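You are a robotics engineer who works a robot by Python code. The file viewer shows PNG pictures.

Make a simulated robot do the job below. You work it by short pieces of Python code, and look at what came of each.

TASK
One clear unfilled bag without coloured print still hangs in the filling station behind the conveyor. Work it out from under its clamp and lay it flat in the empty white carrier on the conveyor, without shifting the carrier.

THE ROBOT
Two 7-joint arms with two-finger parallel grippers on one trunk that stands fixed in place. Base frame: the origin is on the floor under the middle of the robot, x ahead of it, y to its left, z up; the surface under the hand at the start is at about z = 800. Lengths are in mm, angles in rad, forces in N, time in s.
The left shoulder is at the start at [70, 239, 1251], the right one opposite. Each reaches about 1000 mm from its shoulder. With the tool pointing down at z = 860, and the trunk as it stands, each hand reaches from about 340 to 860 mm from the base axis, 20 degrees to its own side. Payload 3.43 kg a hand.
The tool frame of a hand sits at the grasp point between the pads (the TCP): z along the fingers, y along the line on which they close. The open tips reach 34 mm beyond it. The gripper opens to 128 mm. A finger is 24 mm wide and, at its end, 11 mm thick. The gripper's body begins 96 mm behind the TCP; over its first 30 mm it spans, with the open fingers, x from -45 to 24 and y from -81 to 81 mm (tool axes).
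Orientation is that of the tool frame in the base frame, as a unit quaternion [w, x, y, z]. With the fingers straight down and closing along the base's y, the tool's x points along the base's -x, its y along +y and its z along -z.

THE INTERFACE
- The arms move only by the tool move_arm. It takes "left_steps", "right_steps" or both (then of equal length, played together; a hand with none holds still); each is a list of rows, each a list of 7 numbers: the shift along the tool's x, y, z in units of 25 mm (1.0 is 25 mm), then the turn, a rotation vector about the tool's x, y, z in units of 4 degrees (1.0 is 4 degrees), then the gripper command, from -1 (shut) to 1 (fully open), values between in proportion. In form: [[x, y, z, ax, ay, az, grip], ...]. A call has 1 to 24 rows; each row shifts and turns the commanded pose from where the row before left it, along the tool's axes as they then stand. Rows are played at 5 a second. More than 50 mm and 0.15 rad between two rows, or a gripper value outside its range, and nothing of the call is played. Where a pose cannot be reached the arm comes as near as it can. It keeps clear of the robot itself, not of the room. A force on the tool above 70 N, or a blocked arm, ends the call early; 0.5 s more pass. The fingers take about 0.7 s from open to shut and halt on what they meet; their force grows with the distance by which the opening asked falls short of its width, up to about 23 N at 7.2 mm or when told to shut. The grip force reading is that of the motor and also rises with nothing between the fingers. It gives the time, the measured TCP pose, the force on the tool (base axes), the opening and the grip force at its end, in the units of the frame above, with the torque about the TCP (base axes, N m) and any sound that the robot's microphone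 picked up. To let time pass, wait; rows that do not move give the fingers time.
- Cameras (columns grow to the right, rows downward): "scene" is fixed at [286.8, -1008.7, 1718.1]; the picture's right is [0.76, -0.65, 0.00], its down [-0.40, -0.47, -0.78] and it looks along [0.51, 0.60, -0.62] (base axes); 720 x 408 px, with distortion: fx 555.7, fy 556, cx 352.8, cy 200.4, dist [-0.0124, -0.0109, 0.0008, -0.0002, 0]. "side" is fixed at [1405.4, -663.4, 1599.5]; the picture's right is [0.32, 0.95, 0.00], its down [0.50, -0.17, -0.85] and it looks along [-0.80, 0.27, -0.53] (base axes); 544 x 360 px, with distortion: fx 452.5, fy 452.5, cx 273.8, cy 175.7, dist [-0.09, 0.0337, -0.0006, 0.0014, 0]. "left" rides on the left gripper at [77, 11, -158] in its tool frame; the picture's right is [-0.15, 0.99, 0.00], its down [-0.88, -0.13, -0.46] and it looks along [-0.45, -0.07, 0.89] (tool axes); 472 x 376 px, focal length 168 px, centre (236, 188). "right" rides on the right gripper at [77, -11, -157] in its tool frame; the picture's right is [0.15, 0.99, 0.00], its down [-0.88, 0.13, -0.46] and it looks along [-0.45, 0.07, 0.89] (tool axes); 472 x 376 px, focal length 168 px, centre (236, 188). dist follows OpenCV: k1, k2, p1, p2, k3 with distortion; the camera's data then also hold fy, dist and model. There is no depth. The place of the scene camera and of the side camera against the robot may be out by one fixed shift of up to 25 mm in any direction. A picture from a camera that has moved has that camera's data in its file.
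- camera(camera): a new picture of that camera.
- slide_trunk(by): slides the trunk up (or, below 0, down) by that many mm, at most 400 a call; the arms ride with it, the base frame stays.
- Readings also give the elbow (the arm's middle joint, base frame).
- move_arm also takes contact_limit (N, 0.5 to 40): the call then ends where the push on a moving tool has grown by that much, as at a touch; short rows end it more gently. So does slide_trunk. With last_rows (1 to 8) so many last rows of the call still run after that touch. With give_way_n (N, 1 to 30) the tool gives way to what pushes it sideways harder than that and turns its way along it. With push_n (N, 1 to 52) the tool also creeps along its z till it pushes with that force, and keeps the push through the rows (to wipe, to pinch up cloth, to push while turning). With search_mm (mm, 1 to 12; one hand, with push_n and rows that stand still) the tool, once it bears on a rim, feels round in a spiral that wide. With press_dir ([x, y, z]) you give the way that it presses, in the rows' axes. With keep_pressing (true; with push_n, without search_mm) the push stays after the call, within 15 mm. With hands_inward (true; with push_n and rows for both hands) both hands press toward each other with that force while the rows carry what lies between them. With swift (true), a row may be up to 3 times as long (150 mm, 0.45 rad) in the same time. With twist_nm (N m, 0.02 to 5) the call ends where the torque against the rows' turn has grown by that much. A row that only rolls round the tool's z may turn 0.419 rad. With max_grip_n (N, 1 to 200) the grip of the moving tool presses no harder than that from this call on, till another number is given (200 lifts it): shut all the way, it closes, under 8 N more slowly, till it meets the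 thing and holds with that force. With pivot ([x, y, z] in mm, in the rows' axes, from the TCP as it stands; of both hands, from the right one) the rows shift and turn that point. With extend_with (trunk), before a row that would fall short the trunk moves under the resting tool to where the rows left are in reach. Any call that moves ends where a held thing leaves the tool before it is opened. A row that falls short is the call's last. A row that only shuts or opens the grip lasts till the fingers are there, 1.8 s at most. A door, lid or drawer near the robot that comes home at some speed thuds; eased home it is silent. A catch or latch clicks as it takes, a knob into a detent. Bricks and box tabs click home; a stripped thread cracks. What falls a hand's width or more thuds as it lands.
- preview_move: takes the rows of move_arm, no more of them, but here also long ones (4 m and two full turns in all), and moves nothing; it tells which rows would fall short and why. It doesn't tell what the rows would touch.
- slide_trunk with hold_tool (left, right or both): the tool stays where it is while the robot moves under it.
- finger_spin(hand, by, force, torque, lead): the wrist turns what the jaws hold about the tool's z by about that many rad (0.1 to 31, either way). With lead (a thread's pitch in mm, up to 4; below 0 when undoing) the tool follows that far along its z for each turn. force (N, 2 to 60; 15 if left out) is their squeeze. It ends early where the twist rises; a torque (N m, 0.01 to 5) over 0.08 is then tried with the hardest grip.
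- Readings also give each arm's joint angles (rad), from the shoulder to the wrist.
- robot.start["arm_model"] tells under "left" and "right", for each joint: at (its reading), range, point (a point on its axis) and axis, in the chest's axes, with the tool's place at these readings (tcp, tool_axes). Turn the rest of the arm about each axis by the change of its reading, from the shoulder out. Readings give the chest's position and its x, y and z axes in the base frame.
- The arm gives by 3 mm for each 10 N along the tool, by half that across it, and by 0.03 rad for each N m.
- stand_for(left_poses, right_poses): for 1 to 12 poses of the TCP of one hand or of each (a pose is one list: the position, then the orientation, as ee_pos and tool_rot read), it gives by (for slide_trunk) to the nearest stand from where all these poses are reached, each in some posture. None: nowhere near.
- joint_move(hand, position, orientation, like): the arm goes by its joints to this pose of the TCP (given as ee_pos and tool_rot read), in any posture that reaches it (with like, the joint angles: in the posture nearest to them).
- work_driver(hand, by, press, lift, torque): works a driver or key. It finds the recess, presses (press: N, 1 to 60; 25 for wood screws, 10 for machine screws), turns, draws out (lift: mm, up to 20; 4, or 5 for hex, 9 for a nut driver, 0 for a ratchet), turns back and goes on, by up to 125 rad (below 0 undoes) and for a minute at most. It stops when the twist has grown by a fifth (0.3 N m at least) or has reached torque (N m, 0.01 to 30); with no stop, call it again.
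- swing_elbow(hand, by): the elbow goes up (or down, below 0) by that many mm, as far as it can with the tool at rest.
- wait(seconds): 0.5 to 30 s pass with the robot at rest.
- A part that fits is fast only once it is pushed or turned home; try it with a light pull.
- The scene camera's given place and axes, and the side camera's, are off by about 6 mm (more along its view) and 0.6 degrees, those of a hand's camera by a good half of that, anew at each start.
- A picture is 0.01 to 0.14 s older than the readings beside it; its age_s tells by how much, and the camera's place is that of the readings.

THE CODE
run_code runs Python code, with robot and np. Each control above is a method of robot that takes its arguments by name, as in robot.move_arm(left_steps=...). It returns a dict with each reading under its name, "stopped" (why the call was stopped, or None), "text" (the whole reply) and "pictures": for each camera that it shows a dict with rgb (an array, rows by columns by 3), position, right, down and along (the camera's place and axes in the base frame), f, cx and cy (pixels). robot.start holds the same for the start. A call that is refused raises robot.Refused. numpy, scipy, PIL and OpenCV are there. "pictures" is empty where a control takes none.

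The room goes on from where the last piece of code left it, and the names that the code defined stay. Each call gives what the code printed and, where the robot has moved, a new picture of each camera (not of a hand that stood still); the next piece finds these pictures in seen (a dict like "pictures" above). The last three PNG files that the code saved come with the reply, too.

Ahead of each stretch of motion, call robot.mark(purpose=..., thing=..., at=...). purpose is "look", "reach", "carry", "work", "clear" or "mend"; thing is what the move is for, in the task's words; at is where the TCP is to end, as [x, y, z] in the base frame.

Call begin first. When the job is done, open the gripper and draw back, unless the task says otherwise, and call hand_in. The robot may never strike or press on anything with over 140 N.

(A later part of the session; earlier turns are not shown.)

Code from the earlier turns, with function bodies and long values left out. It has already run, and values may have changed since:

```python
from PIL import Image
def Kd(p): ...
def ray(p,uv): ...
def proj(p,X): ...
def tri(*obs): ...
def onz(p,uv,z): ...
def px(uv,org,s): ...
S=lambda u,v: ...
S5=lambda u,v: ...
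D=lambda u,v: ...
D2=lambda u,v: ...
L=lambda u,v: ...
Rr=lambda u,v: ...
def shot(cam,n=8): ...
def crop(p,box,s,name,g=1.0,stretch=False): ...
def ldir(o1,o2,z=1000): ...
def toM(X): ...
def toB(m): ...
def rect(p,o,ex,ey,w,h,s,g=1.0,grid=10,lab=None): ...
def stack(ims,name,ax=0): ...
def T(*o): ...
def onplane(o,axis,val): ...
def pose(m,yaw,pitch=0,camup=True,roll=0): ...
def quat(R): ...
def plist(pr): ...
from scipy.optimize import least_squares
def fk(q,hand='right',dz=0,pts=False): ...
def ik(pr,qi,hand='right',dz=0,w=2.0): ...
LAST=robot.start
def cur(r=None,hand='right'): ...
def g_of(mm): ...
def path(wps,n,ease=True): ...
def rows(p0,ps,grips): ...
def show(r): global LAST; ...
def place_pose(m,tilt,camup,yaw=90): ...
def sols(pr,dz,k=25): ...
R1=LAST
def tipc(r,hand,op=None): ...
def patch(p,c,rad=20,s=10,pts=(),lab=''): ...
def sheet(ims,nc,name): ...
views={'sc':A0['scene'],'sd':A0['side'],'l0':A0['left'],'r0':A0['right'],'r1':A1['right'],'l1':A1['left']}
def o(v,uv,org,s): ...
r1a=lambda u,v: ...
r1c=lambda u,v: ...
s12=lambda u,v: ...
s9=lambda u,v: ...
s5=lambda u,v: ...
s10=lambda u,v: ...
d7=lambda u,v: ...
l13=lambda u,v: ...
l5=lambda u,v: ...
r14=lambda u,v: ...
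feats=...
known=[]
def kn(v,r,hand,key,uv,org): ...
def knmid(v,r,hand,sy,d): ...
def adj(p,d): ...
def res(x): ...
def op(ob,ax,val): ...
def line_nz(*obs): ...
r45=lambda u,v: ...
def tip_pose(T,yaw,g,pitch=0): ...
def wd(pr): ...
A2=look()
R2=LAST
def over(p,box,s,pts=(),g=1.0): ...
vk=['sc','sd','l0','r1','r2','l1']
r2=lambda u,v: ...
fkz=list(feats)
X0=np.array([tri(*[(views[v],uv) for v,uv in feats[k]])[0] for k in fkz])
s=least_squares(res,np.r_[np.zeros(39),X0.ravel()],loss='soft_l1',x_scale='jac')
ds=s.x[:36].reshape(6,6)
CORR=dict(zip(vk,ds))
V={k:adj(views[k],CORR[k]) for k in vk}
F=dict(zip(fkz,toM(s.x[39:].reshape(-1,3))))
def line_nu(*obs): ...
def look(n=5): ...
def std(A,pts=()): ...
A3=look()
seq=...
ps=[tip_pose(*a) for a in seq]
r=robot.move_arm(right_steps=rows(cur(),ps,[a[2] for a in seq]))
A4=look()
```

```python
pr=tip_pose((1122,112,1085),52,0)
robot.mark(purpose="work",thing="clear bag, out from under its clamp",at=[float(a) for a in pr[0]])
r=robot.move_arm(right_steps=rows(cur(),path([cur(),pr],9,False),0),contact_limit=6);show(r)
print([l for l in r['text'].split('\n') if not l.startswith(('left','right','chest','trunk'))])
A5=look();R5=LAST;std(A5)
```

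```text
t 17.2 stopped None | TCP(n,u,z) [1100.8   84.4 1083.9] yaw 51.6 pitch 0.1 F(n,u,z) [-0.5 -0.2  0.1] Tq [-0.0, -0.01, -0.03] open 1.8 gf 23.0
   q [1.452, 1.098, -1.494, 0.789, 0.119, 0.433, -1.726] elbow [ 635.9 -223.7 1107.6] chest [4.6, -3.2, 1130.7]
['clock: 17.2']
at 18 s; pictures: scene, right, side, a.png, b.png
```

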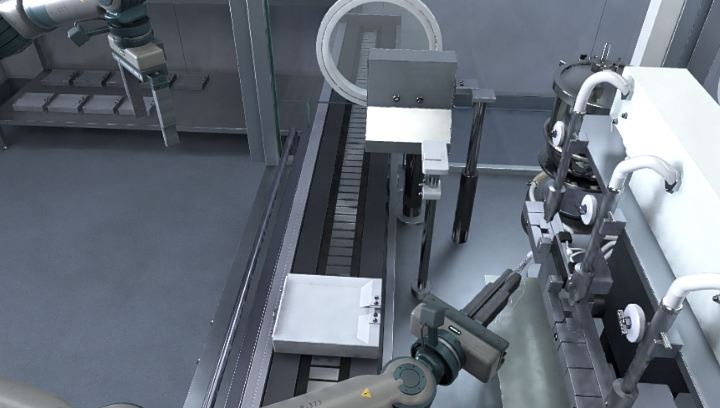

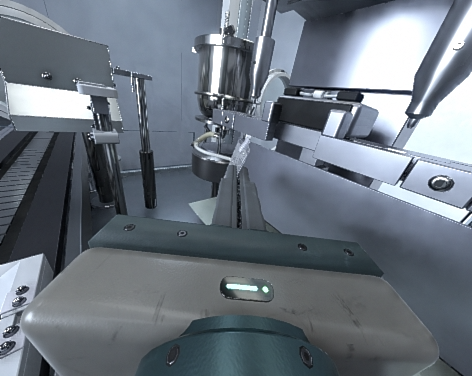

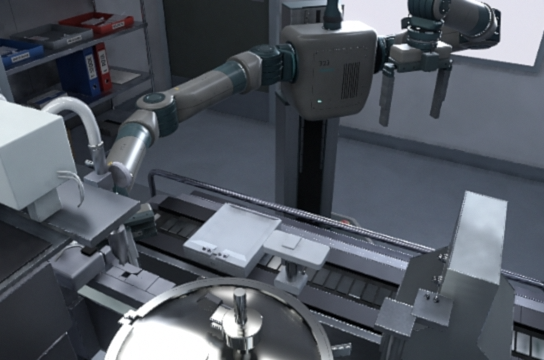

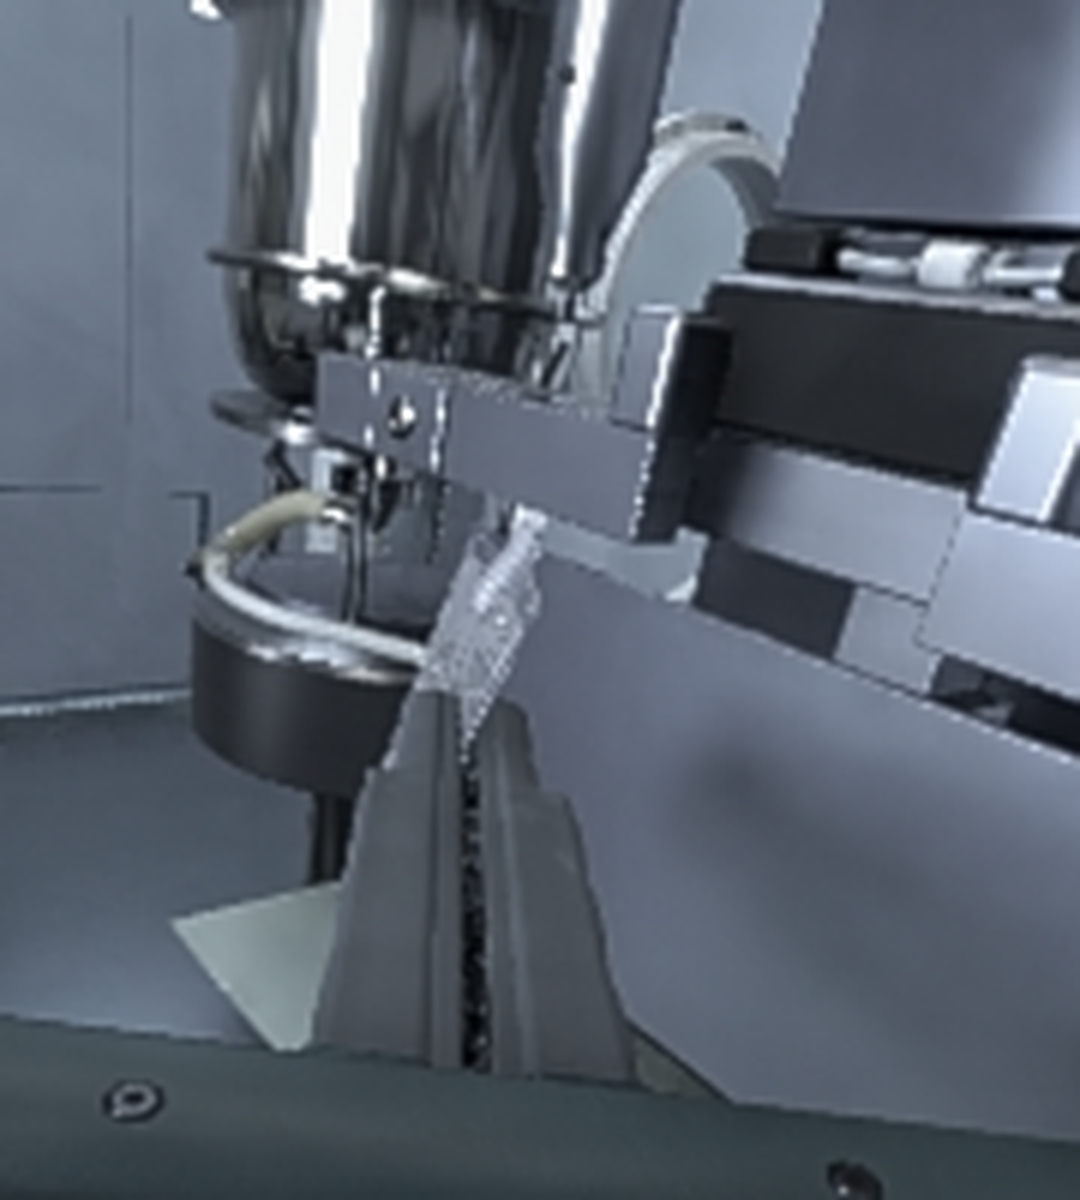

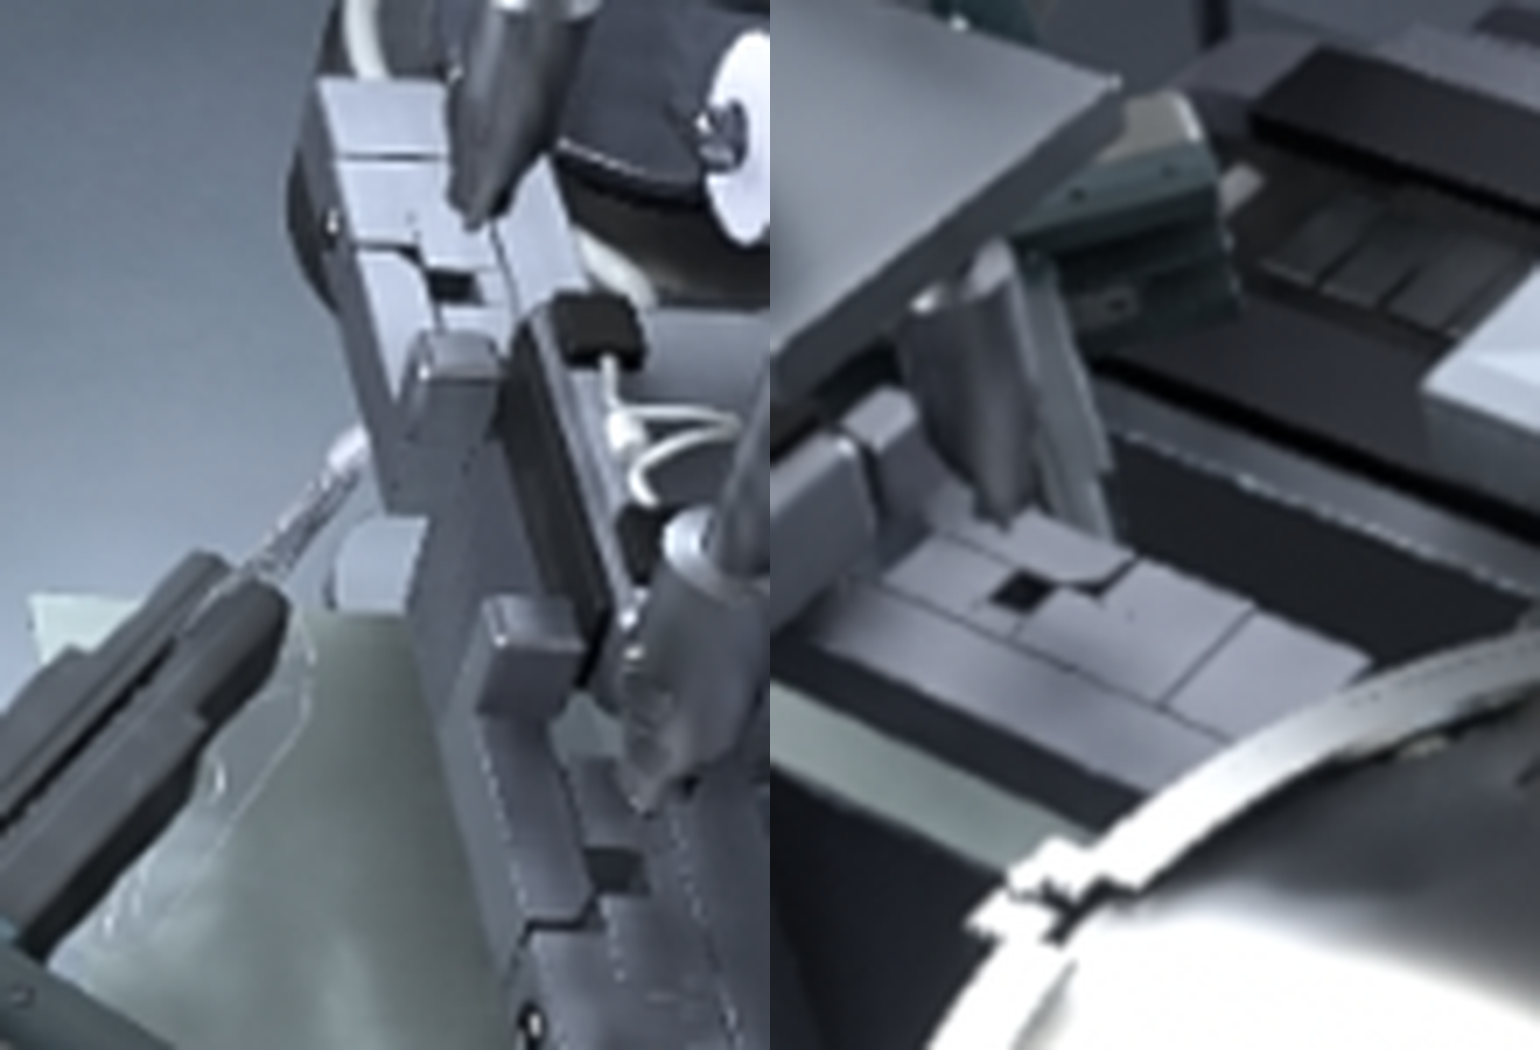

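```python
stack([crop(A5['right'],(205,110,275,190),11,'/tmp/t.jpg',0.9),crop(A5['scene'],(490,225,560,305),11,'/tmp/t.jpg',0.9)],'a.png',1)
crop(A5['scene'],(470,230,560,350),10,'b.png',1.0,True)
A5['left']=shot('left');crop(A5['left'],(0,240,110,376),9,'c.png')
X,e=tri((A5['right'],px((527,517),(160,50),6)),(A5['scene'],px((347,445),(480,190),7)));print(toM(X),e)
p,R=cur();print(R.T@(X-p))
def inplane(pic,uv,pr=None):
    p,R=pr or cur();a,v=ray(pic,uv);t=((p-a)@R[:,1])/(v@R[:,1]);X=a+t*v;return R.T@(X-p),toM(X)
for uv in [(217,780),(310,660),(305,715),(105,940),(347,445),(178,640)]:
    print(uv,inplane(A5['scene'],px(uv,(480,190),7)))
```

```text
[1140.   120.8 1126. ] [0.8 0.8]
[42.   8.3 53. ]
(217, 780) (array([-72.,  -0.,  52.]), array([1133.4,  125.1, 1012. ]))
(310, 660) (array([-63.2,  -0. ,  92. ]), array([1158.3,  156.4, 1020.9]))
(305, 715) (array([-88.1,   0. ,  98.8]), array([1162.6,  161.8,  996. ]))
(105, 940) (array([-89.7,   0. ,   7.9]), array([1106.2,   90.5,  994.2]))
(347, 445) (array([17.3,  0. , 78.5]), array([1149.5,  145.9, 1101.4]))
(178, 640) (array([ 9.6, -0. ,  8.6]), array([1106.1,   91.1, 1093.5]))
at 18 s; pictures: a.png, b.png, c.png
```

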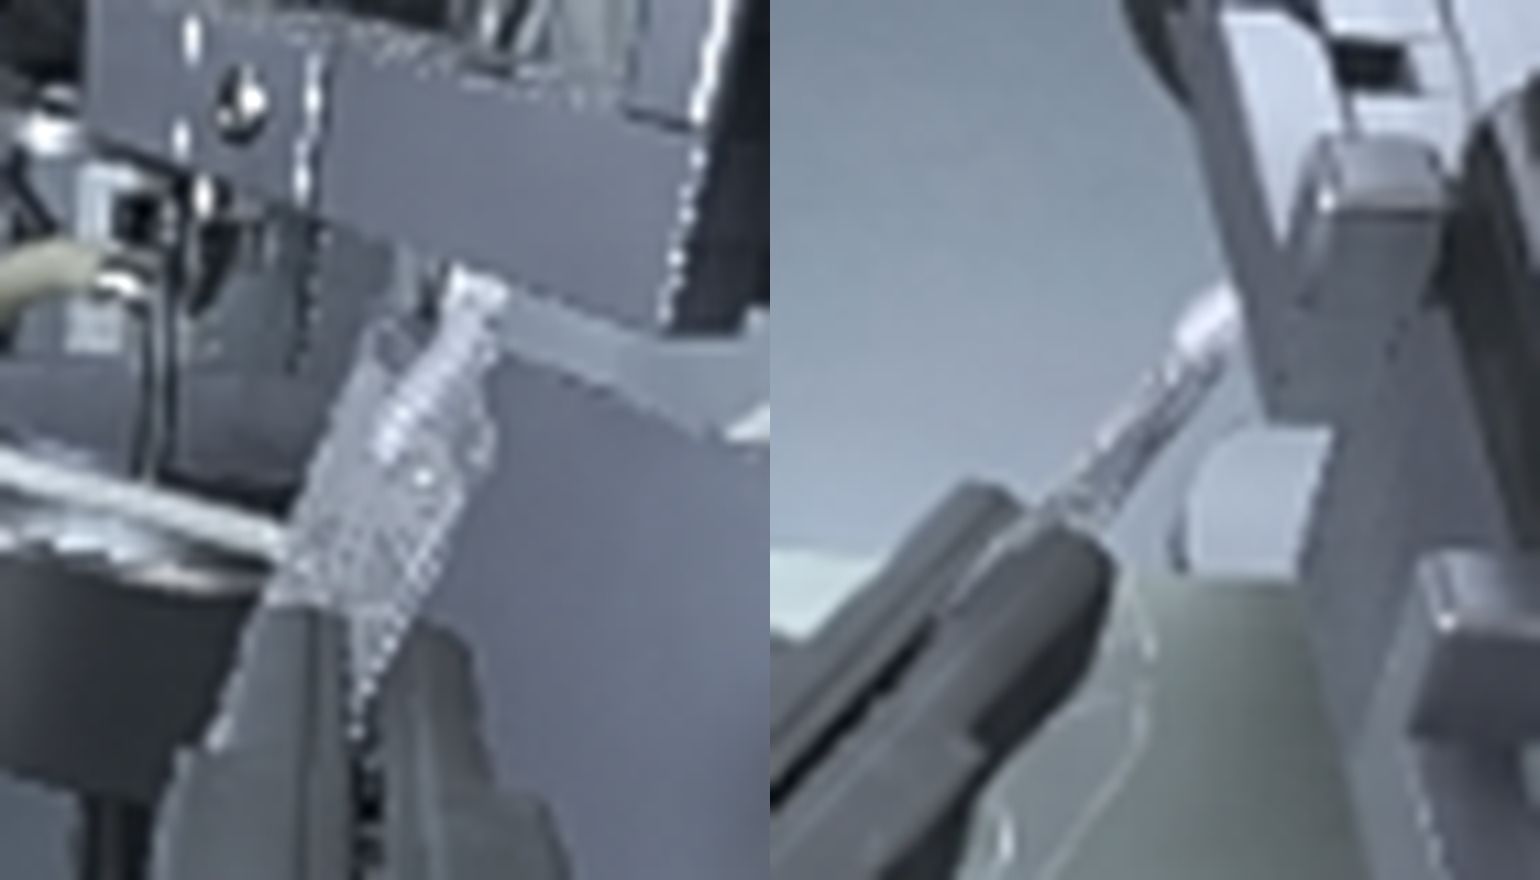

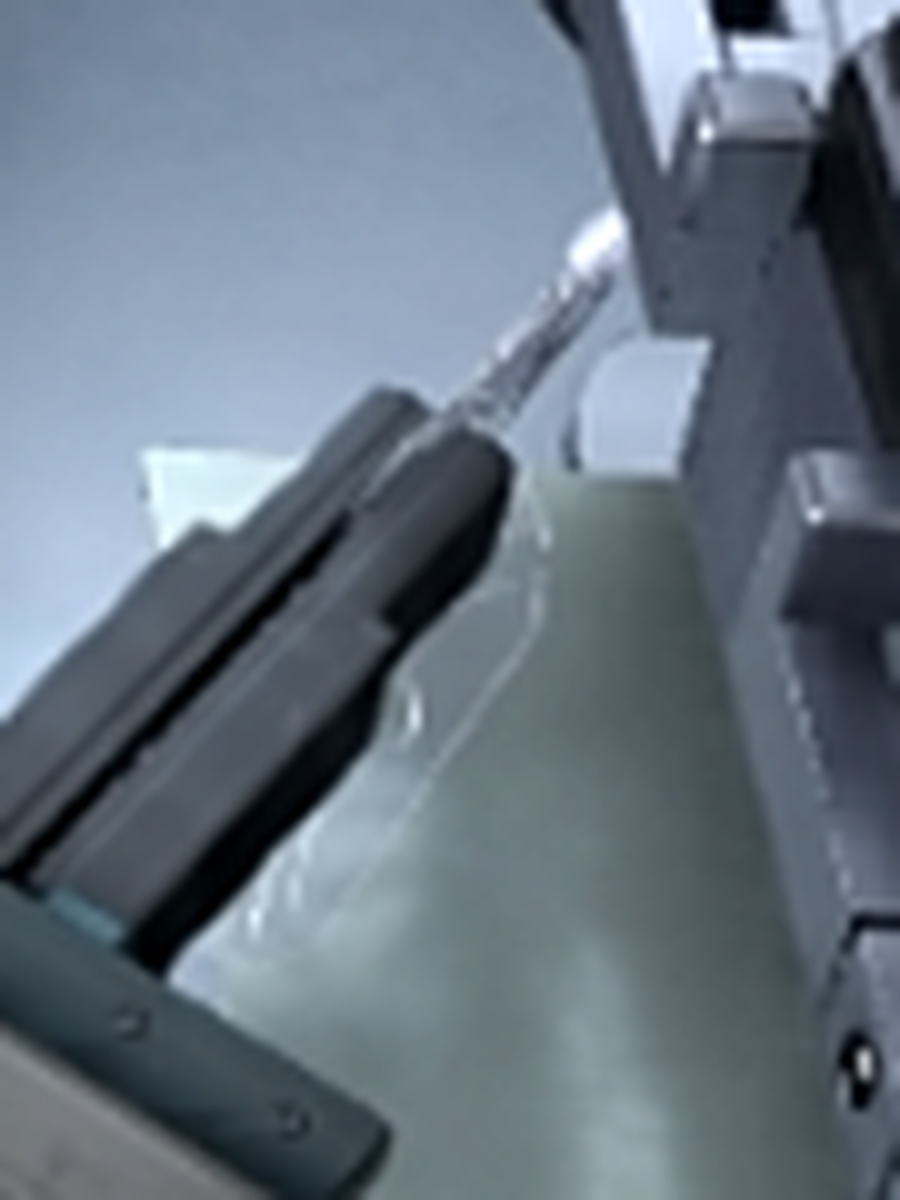

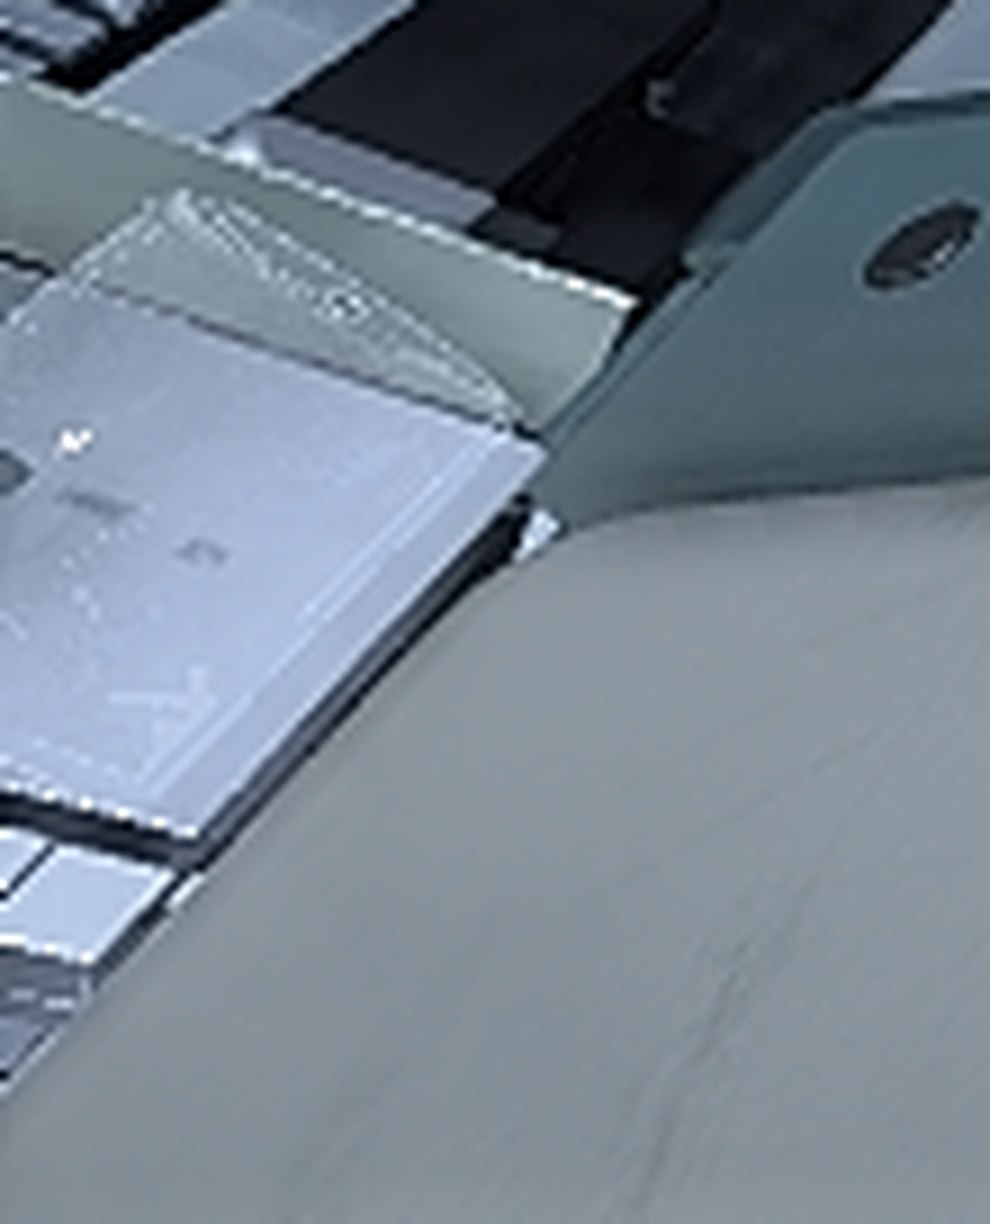

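```python
def lay_pose(Tm,tilt,g=0,yaw=90):
    p,R=place_pose(Tm,tilt,True,yaw);return p-R@[0,g/2,34],R
w1=tip_pose((1092,110,1084),56,0)
w2=tip_pose((1030,106,1092),66,0)
H=lay_pose((862,100,1095),28)
ps=path([w1,w2,H],20)
print(robot.preview_move(right_steps=rows(cur(),[w1]+ps,0))['text'])
for p,R in ps[::2]:
    print(toM(p),[toM(p+R@c) for c in ([-100,0,8],[-100,0,136],[35,0,136],[100,-11,-157])])
robot.mark(purpose="work",thing="clear bag, out from under its clamp",at=[float(a) for a in w1[0]])
r=robot.move_arm(right_steps=rows(cur(),path([cur(),w1],6,False),0),contact_limit=6);show(r)
if r['stopped'] is None:
    robot.mark(purpose="carry",thing="clear bag to the white carrier",at=[float(a) for a in H[0]])
    r=robot.move_arm(right_steps=rows(cur(),path([cur(),w2,H],20),0));show(r)
A6=look();R6=LAST
def std2(A,pts=()):
    over(A['scene'],(240,190,440,380),6.5,pts).save('a.png')
    over(A['side'],(130,130,320,300),7,pts).save('b.png')
    over(A['right'],(130,70,370,270),5,pts).save('c.png')
std2(A6)
```

```text
every row is in reach
[1060.4   80.2 1085.8] [array([1064.6,   87. ,  985.8]), array([1132.5,  195.5,  985.8]), array([1132.5,  195.5, 1120.8]), array([ 967.8,  -47.1, 1185.8])]
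[1013.1   74.8 1092.4] [array([1014.5,   82. ,  992.4]), array([1066.6,  198.9,  991.3]), array([1069.1,  199. , 1126.3]), array([ 940.9,  -64. , 1193.8])]
[ 981.9   73.5 1096.4] [array([964.3,  80.2, 997.8]), array([1016. ,  196.7,  986. ]), array([1044.1,  197.5, 1118.1]), array([ 929.6,  -64.2, 1210.7])]
[ 953.4   72.5 1099.9] [array([ 917.4,   78.6, 1006.5]), array([966.6, 194.7, 984.3]), array([1019.3,  196.2, 1108.5]), array([ 922.9,  -64.1, 1223.1])]
[ 927.9   71.6 1103.1] [array([ 874.8,   77.5, 1018.2]), array([919.5, 193.1, 986.1]), array([ 995. ,  194.9, 1098. ]), array([ 920.6,  -64. , 1230.8])]
[ 905.9   71.  1105.8] [array([ 837.6,   76.7, 1032.5]), array([876.1, 191.8, 991.6]), array([ 971.5,  193.7, 1087.1]), array([ 922.3,  -63.8, 1233.5])]
[ 887.8   70.5 1107.9] [array([ 806.9,   76.3, 1048.9]), array([ 837.6,  190.8, 1000.7]), array([ 949.5,  192.7, 1076.2]), array([ 927.4,  -63.6, 1231.2])]
[ 874.2   70.2 1109.5] [array([ 783.5,   76.3, 1067. ]), array([ 805.2,  190.2, 1012.9]), array([ 929.4,  191.7, 1065.8]), array([ 935.7,  -63.5, 1224. ])]
[ 865.4   70.  1110.6] [array([ 768.4,   76.5, 1086. ]), array([ 780.,  190., 1028.]), array([ 912. ,  190.9, 1056.2]), array([ 946.9,  -63.4, 1212.2])]
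[ 862.1   70.  1110.9] [array([ 762.3,   76.9, 1103.4]), array([ 764.5,  190. , 1043.5]), array([ 899.4,  190.2, 1048.6]), array([ 959. ,  -63.5, 1198. ])]
t 19.2 stopped None | TCP(n,u,z) [1073.8   83.1 1083.8] yaw 55.7 pitch -0.0 F(n,u,z) [ 0.8  0.6 -0.1] Tq [0.0, 0.0, -0.06] open 1.8 gf 23.0
   q [1.447, 1.162, -1.494, 0.901, 0.108, 0.461, -1.71] elbow [ 626.2 -253.7 1108.8] chest [4.6, -3.2, 1130.7]
t 24.3 stopped None | TCP(n,u,z) [ 861.5   65.5 1110.5] yaw 90.0 pitch -28.2 F(n,u,z) [0.6 0.6 0. ] Tq [0.01, -0.02, 0.01] open 1.8 gf 22.8
   q [2.161, 1.358, -2.063, 1.328, -0.588, 1.014, 0.496] elbow [ 583.4 -337.2 1181.9] chest [4.8, -2.0, 1132.5]
at 24 s; pictures: scene, right, side, a.png, b.png, c.png
```

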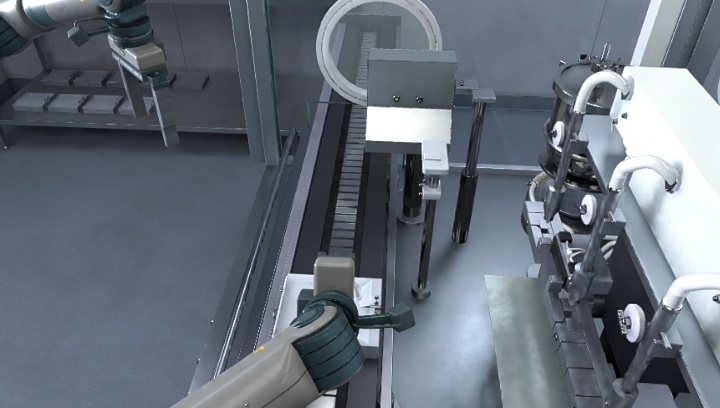

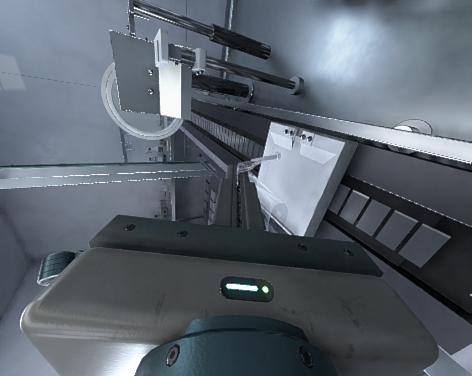

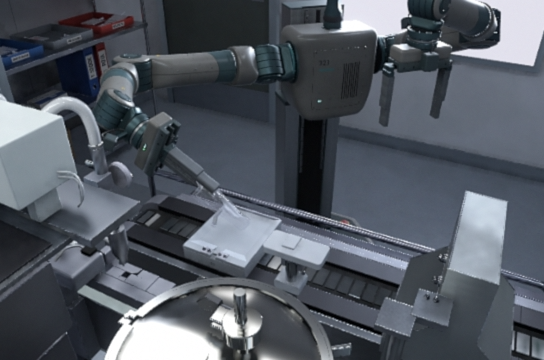

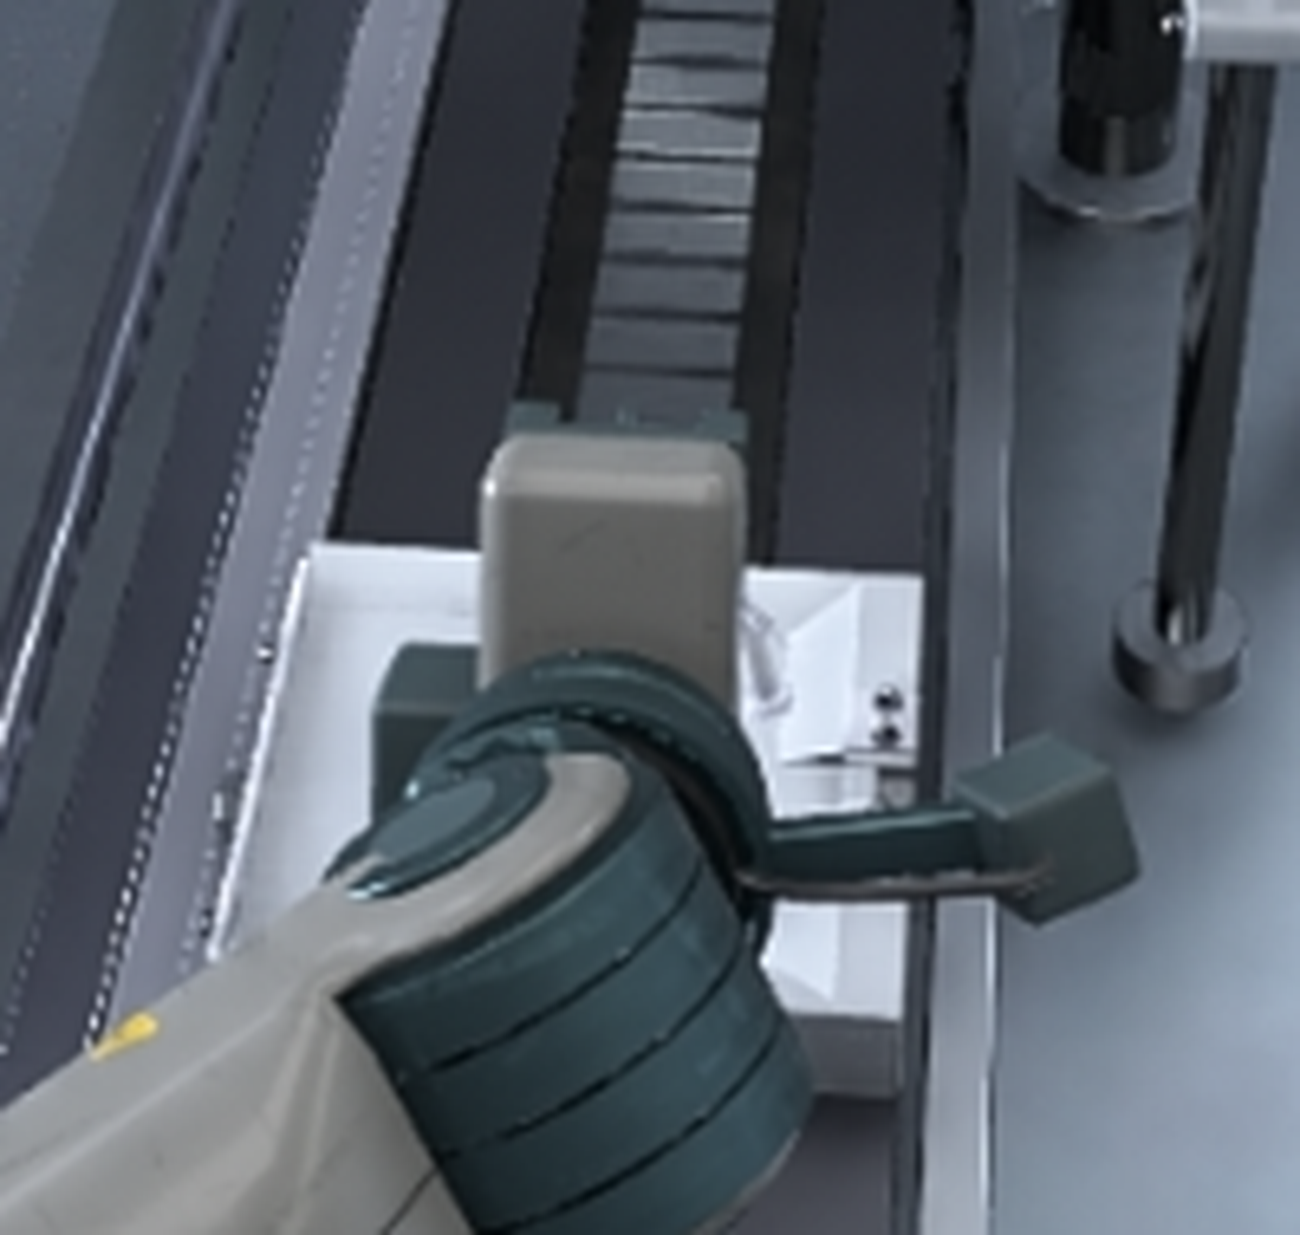

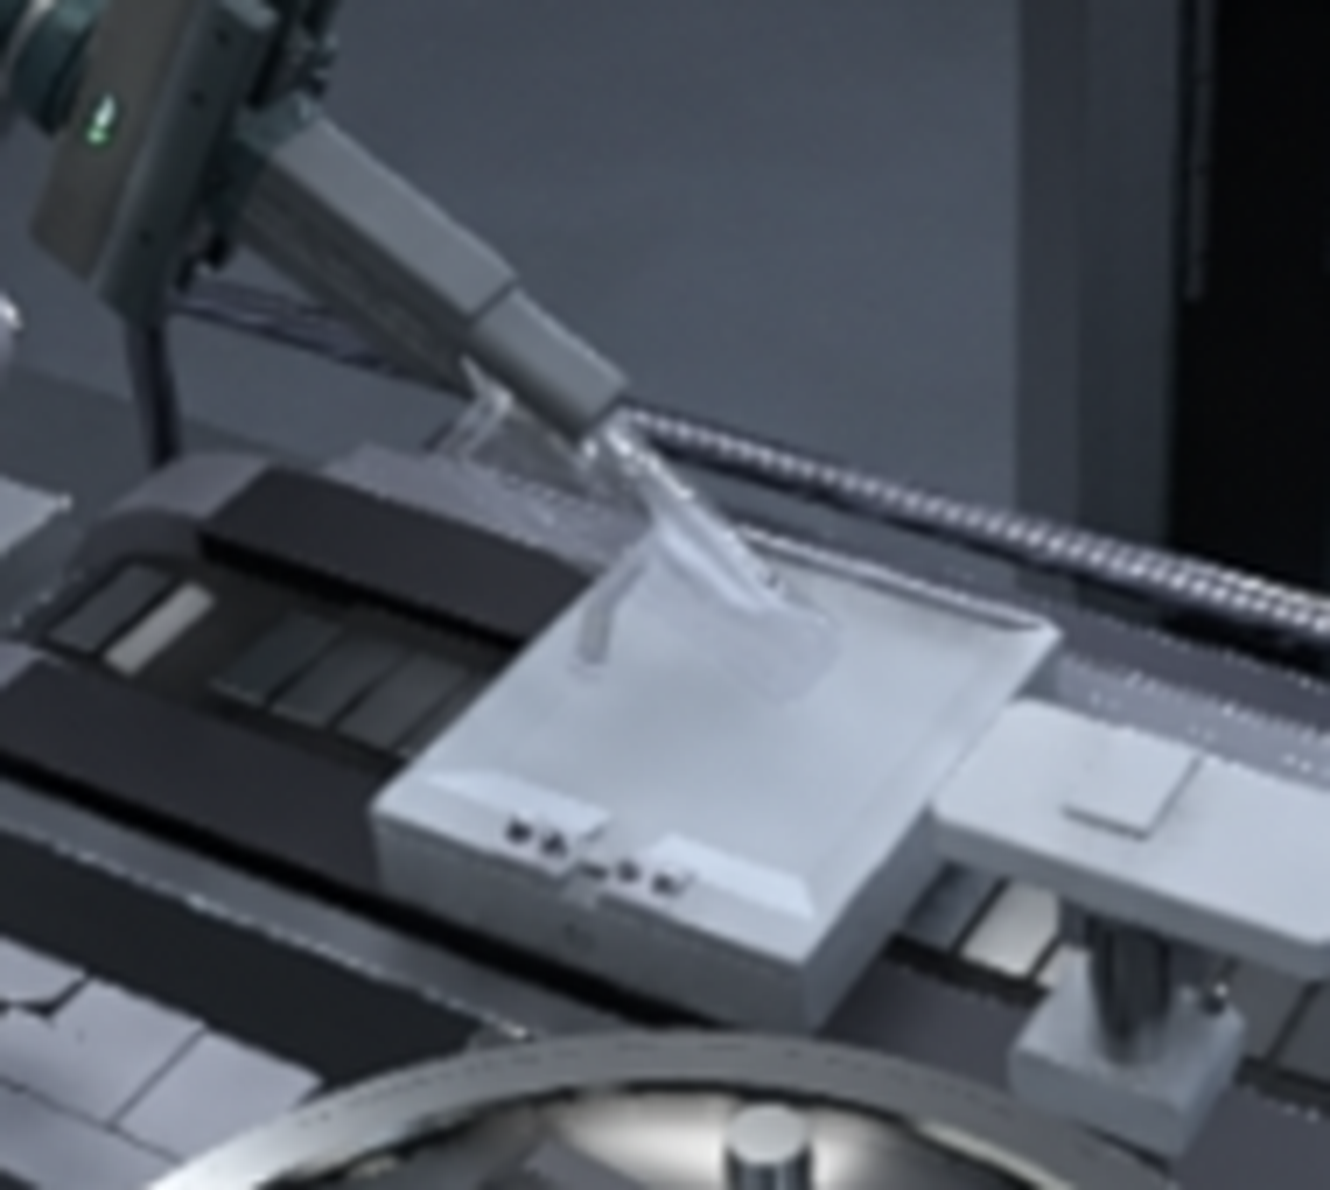

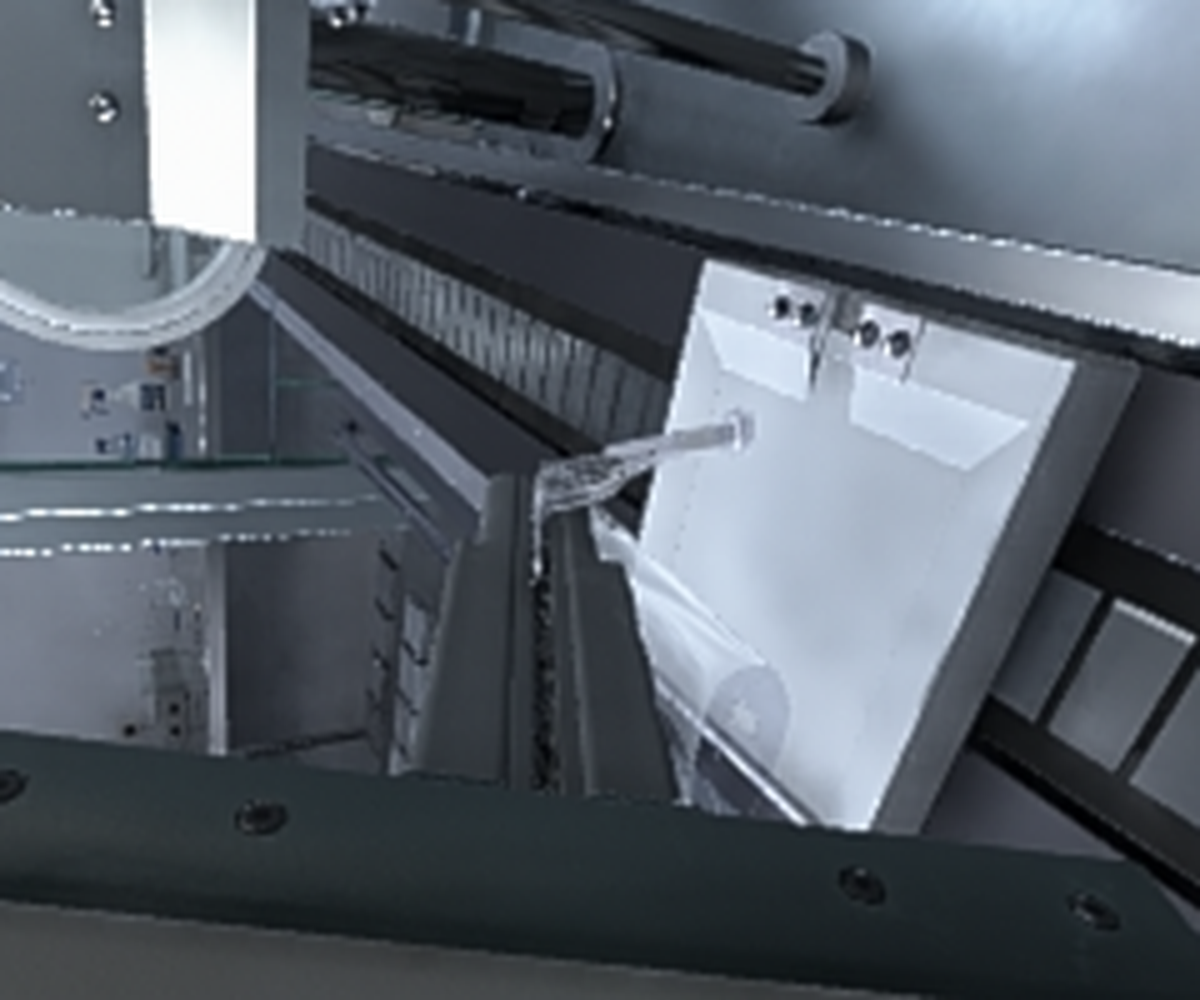

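```python
A6=look(12);A6['left']=adj(shot('left',12),CORR['l0'])
def enh(p,box,s,lo,hi):
    a=p['rgb'][box[1]:box[3],box[0]:box[2]].astype(float);a=(np.clip((a-lo)/(hi-lo),0,1)*255).astype(np.uint8)
    return Image.fromarray(a).resize((int(a.shape[1]*s),int(a.shape[0]*s)),Image.BICUBIC)
enh(A6['left'],(0,140,120,260),10,40,255).save('a.png')
enh(A6['right'],(225,135,325,245),11,60,255).save('b.png')
def diffim(p,q,box,s,k=5):
    a=p['rgb'].astype(float);b=q['rgb'].astype(float)
    a=a[box[1]:box[3],box[0]:box[2]];b=b[box[1]:box[3],box[0]:box[2]]
    d=a-b*np.median(a/(b+1e-3))
    return Image.fromarray(np.clip(128+k*d,0,255).astype(np.uint8)).resize((int(a.shape[1]*s),int(a.shape[0]*s)),Image.BICUBIC)
stack([enh(A6['side'],(180,170,265,255),9,50,210),diffim(A6['side'],A5['side'],(180,170,265,255),9)],'c.png',1)
X,e=tri((A6['right'],px((745,428),(130,70),5)),(A6['scene'],px((772,705),(240,190),6.5)),(A6['side'],px((588,672),(130,130),7)));print('port tip',toM(X),e)
for k,uv in (('c1',(705,260)),('c2',(1075,362))): print(k,onplane((A6['right'],px(uv,(130,70),5)),2,977.5),F[k])
for a,b in [((968,470),(970,772)),((720,368),(1005,282)),((848,420),(990,557)),((806,400),(1000,472)),((1028,424),(1080,838))]:
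    print(T((A6['right'],px(a,(130,70),5)),(V['sc'],px(b,(260,260),10))))
```

```text
port tip [ 883.6  102.6 1023.8] [3.1 1.9 1.5]
c1 [915.7 193.2 977.5] [921.2 193.  977.5]
c2 [915.5  47.1 977.5] [920.4  46.5 977.4]
(array([885.5,  53.9, 989.5]), array([1.3, 1.3]))
(array([885.2, 152.8, 993.7]), array([0.1, 0.1]))
(array([886.8,  90.4, 997.1]), array([0.5, 0.5]))
(array([887.3, 108.1, 997. ]), array([0.3, 0.3]))
(array([902.6,  42.3, 991. ]), array([2.4, 2.4]))
at 24 s; pictures: a.png, b.png, c.png
```

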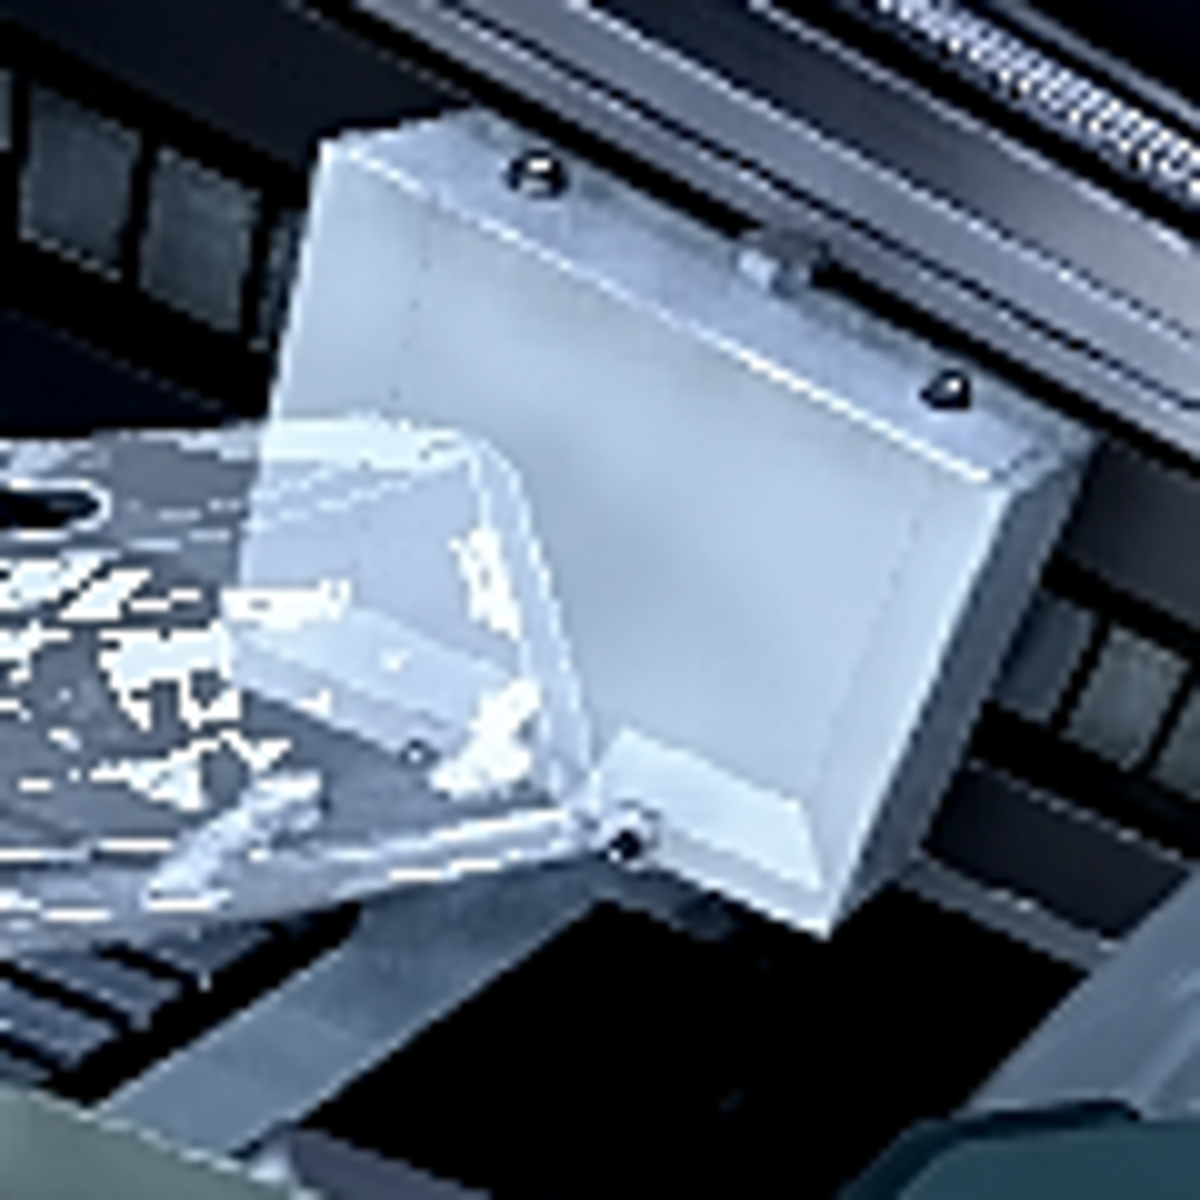

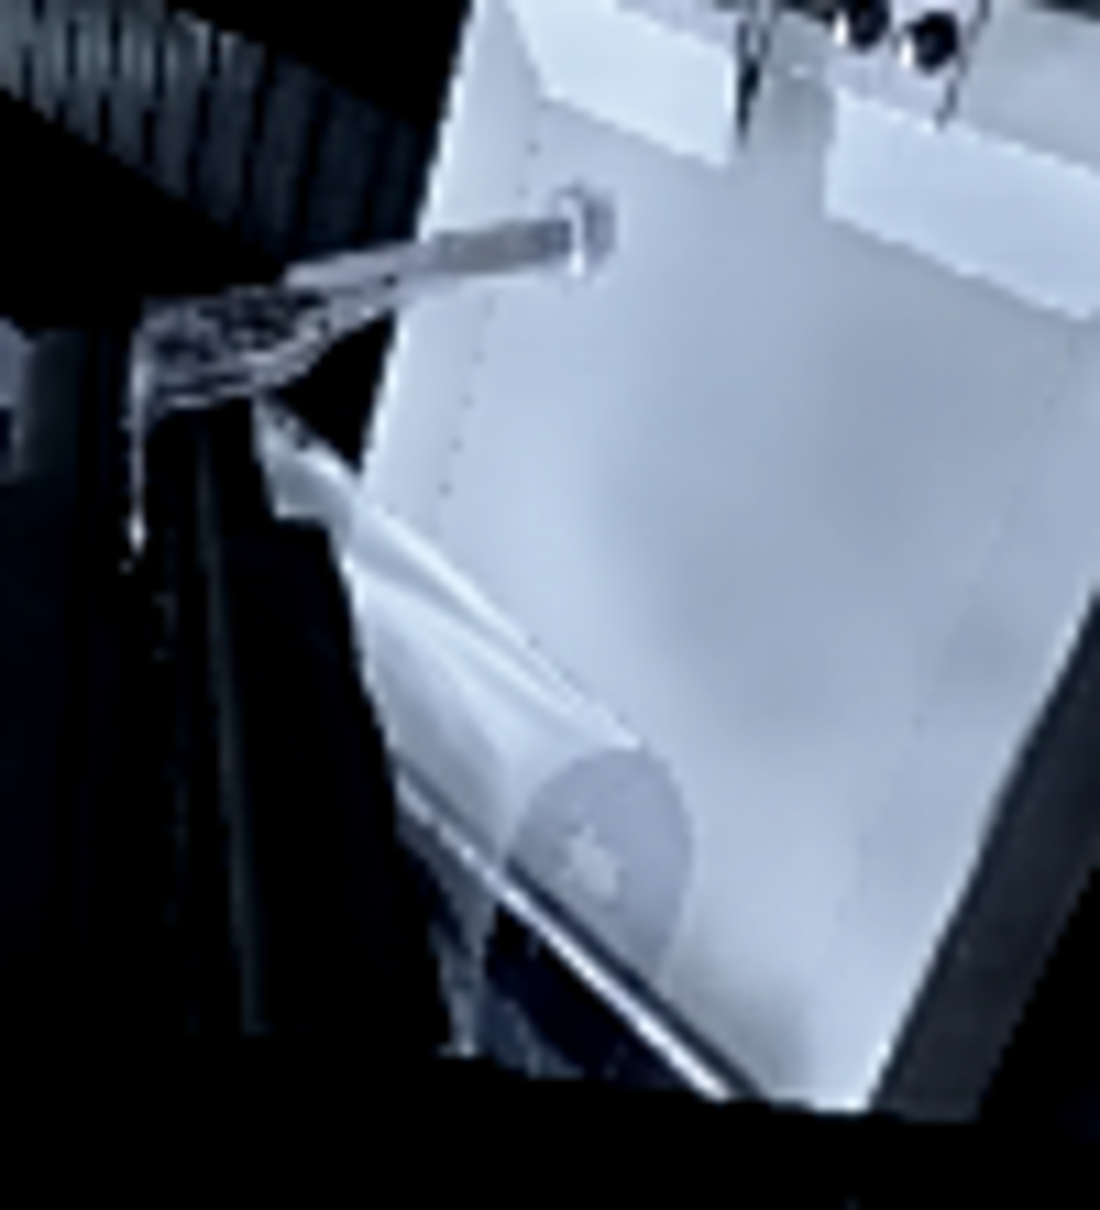

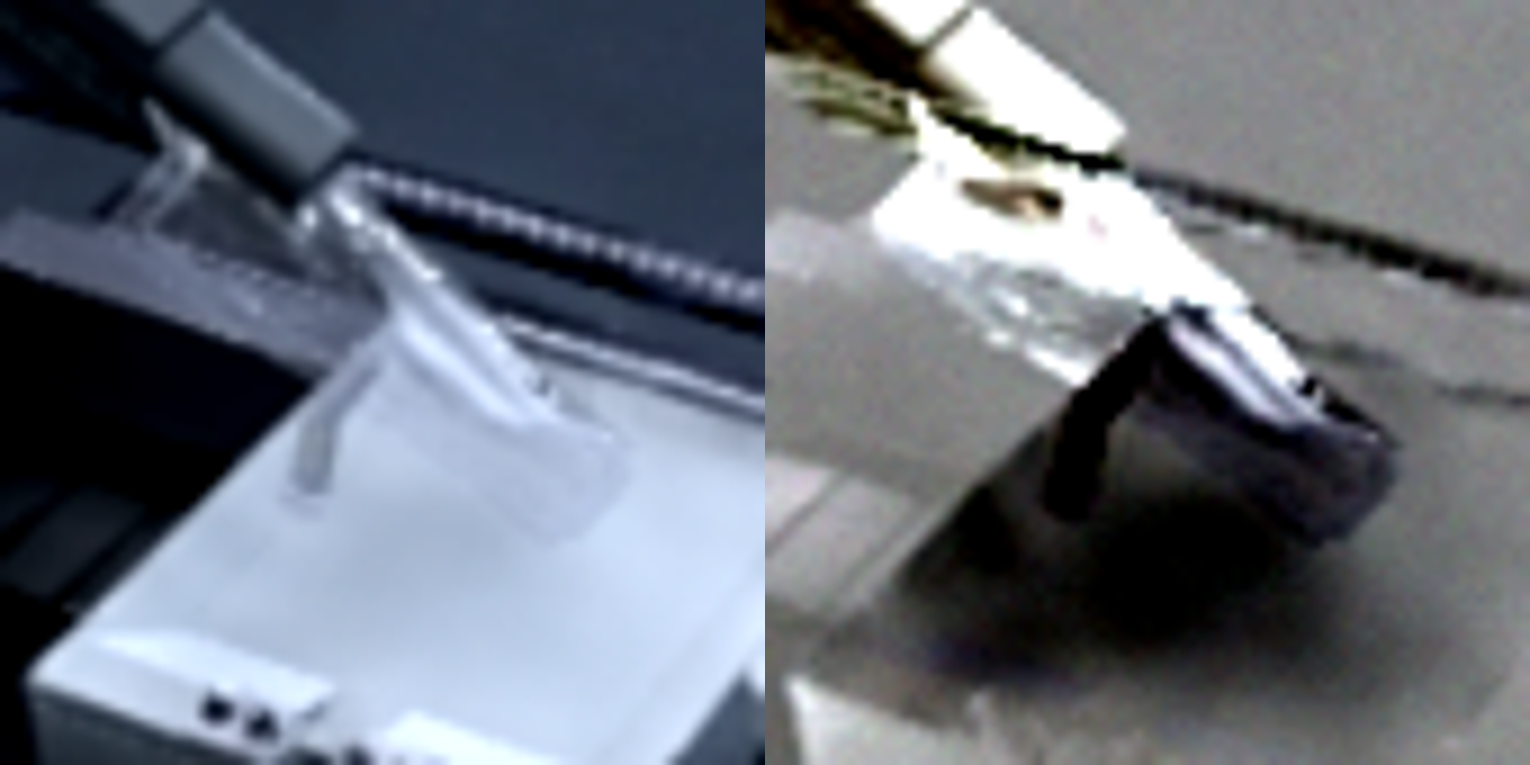

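```python
Lc=lambda u,v:(A6['left'],px((u,v),(0,140),10));Rc=lambda u,v:(A6['right'],px((u,v),(225,135),11));Dc=lambda u,v:(A6['side'],px((u,v),(180,170),9))
for k,uv in (('c0',(1003,490)),('c1',(828,938)),('c2',(230,688)),('c3',(325,145))): print(k,onplane(Lc(*uv),2,977.5),F[k])
print('hole',T(Lc(45,508),Rc(585,865),Dc(305,355)))
print('far bottom',T(Lc(470,438),Rc(660,765),Dc(555,545)))
print('ridge far end',T(Lc(600,830),Dc(620,440)))
print('port tip',T(Lc(295,790),Rc(600,225),Dc(305,505)))
print('port base',T(Lc(160,890),Rc(295,280),Dc(385,325)))
print('floor corner far',T(Lc(797,803),(V['sc'],px((1005,282),(260,260),10))),T(Lc(628,730),(V['sc'],px((1000,472),(260,260),10))),T(Lc(350,608),(V['sc'],px((970,772),(260,260),10))))
print('rim corner',T(Lc(828,938),(V['sc'],px((1220,187),(260,260),10))),T(Lc(230,688),(V['sc'],px((1183,866),(260,260),10))))
p,R=cur();print('tips',toM(p+R@[0,0,34]))
pts=[p+R@[x,y,34] for x in (-12,12) for y in(-12,12)]
stack([over(A6['side'],(180,170,265,255),9,pts),over(A6['right'],(215,135,300,220),9,pts)],'a.png',1)
```

```text
c0 [754.1 188.4 977.5] [750.4 192.7 977.1]
c1 [924.9 191.1 977.5] [921.2 193.  977.5]
c2 [927.   47.2 977.5] [920.4  46.5 977.4]
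c3 [754.5  44.9 977.5] [751.9  47.1 978.2]
hole (array([ 819. ,   61.4, 1028.6]), array([ 6.8, 12.7, 16.5]))
far bottom (array([798.7, 103.5, 976. ]), array([17.9, 10.1, 23.1]))
ridge far end (array([ 844.6,  162.7, 1033. ]), array([1.5, 1.5]))
port tip (array([ 882.9,  101.7, 1023.8]), array([1.1, 2. , 2.2]))
port base (array([ 868.6,  114. , 1064.1]), array([0.9, 2.3, 2.3]))
floor corner far (array([884.5, 170.7, 974.4]), array([0.5, 0.5])) (array([886.5, 128.6, 973.2]), array([0.7, 0.7])) (array([886. ,  65.1, 974.1]), array([0.9, 0.9]))
rim corner (array([921.5, 191.7, 979.4]), array([0.5, 0.5])) (array([922.2,  47.6, 978.6]), array([2.5, 2.5]))
tips [ 861.5   95.5 1094.5]
at 24 s; pictures: a.png
```

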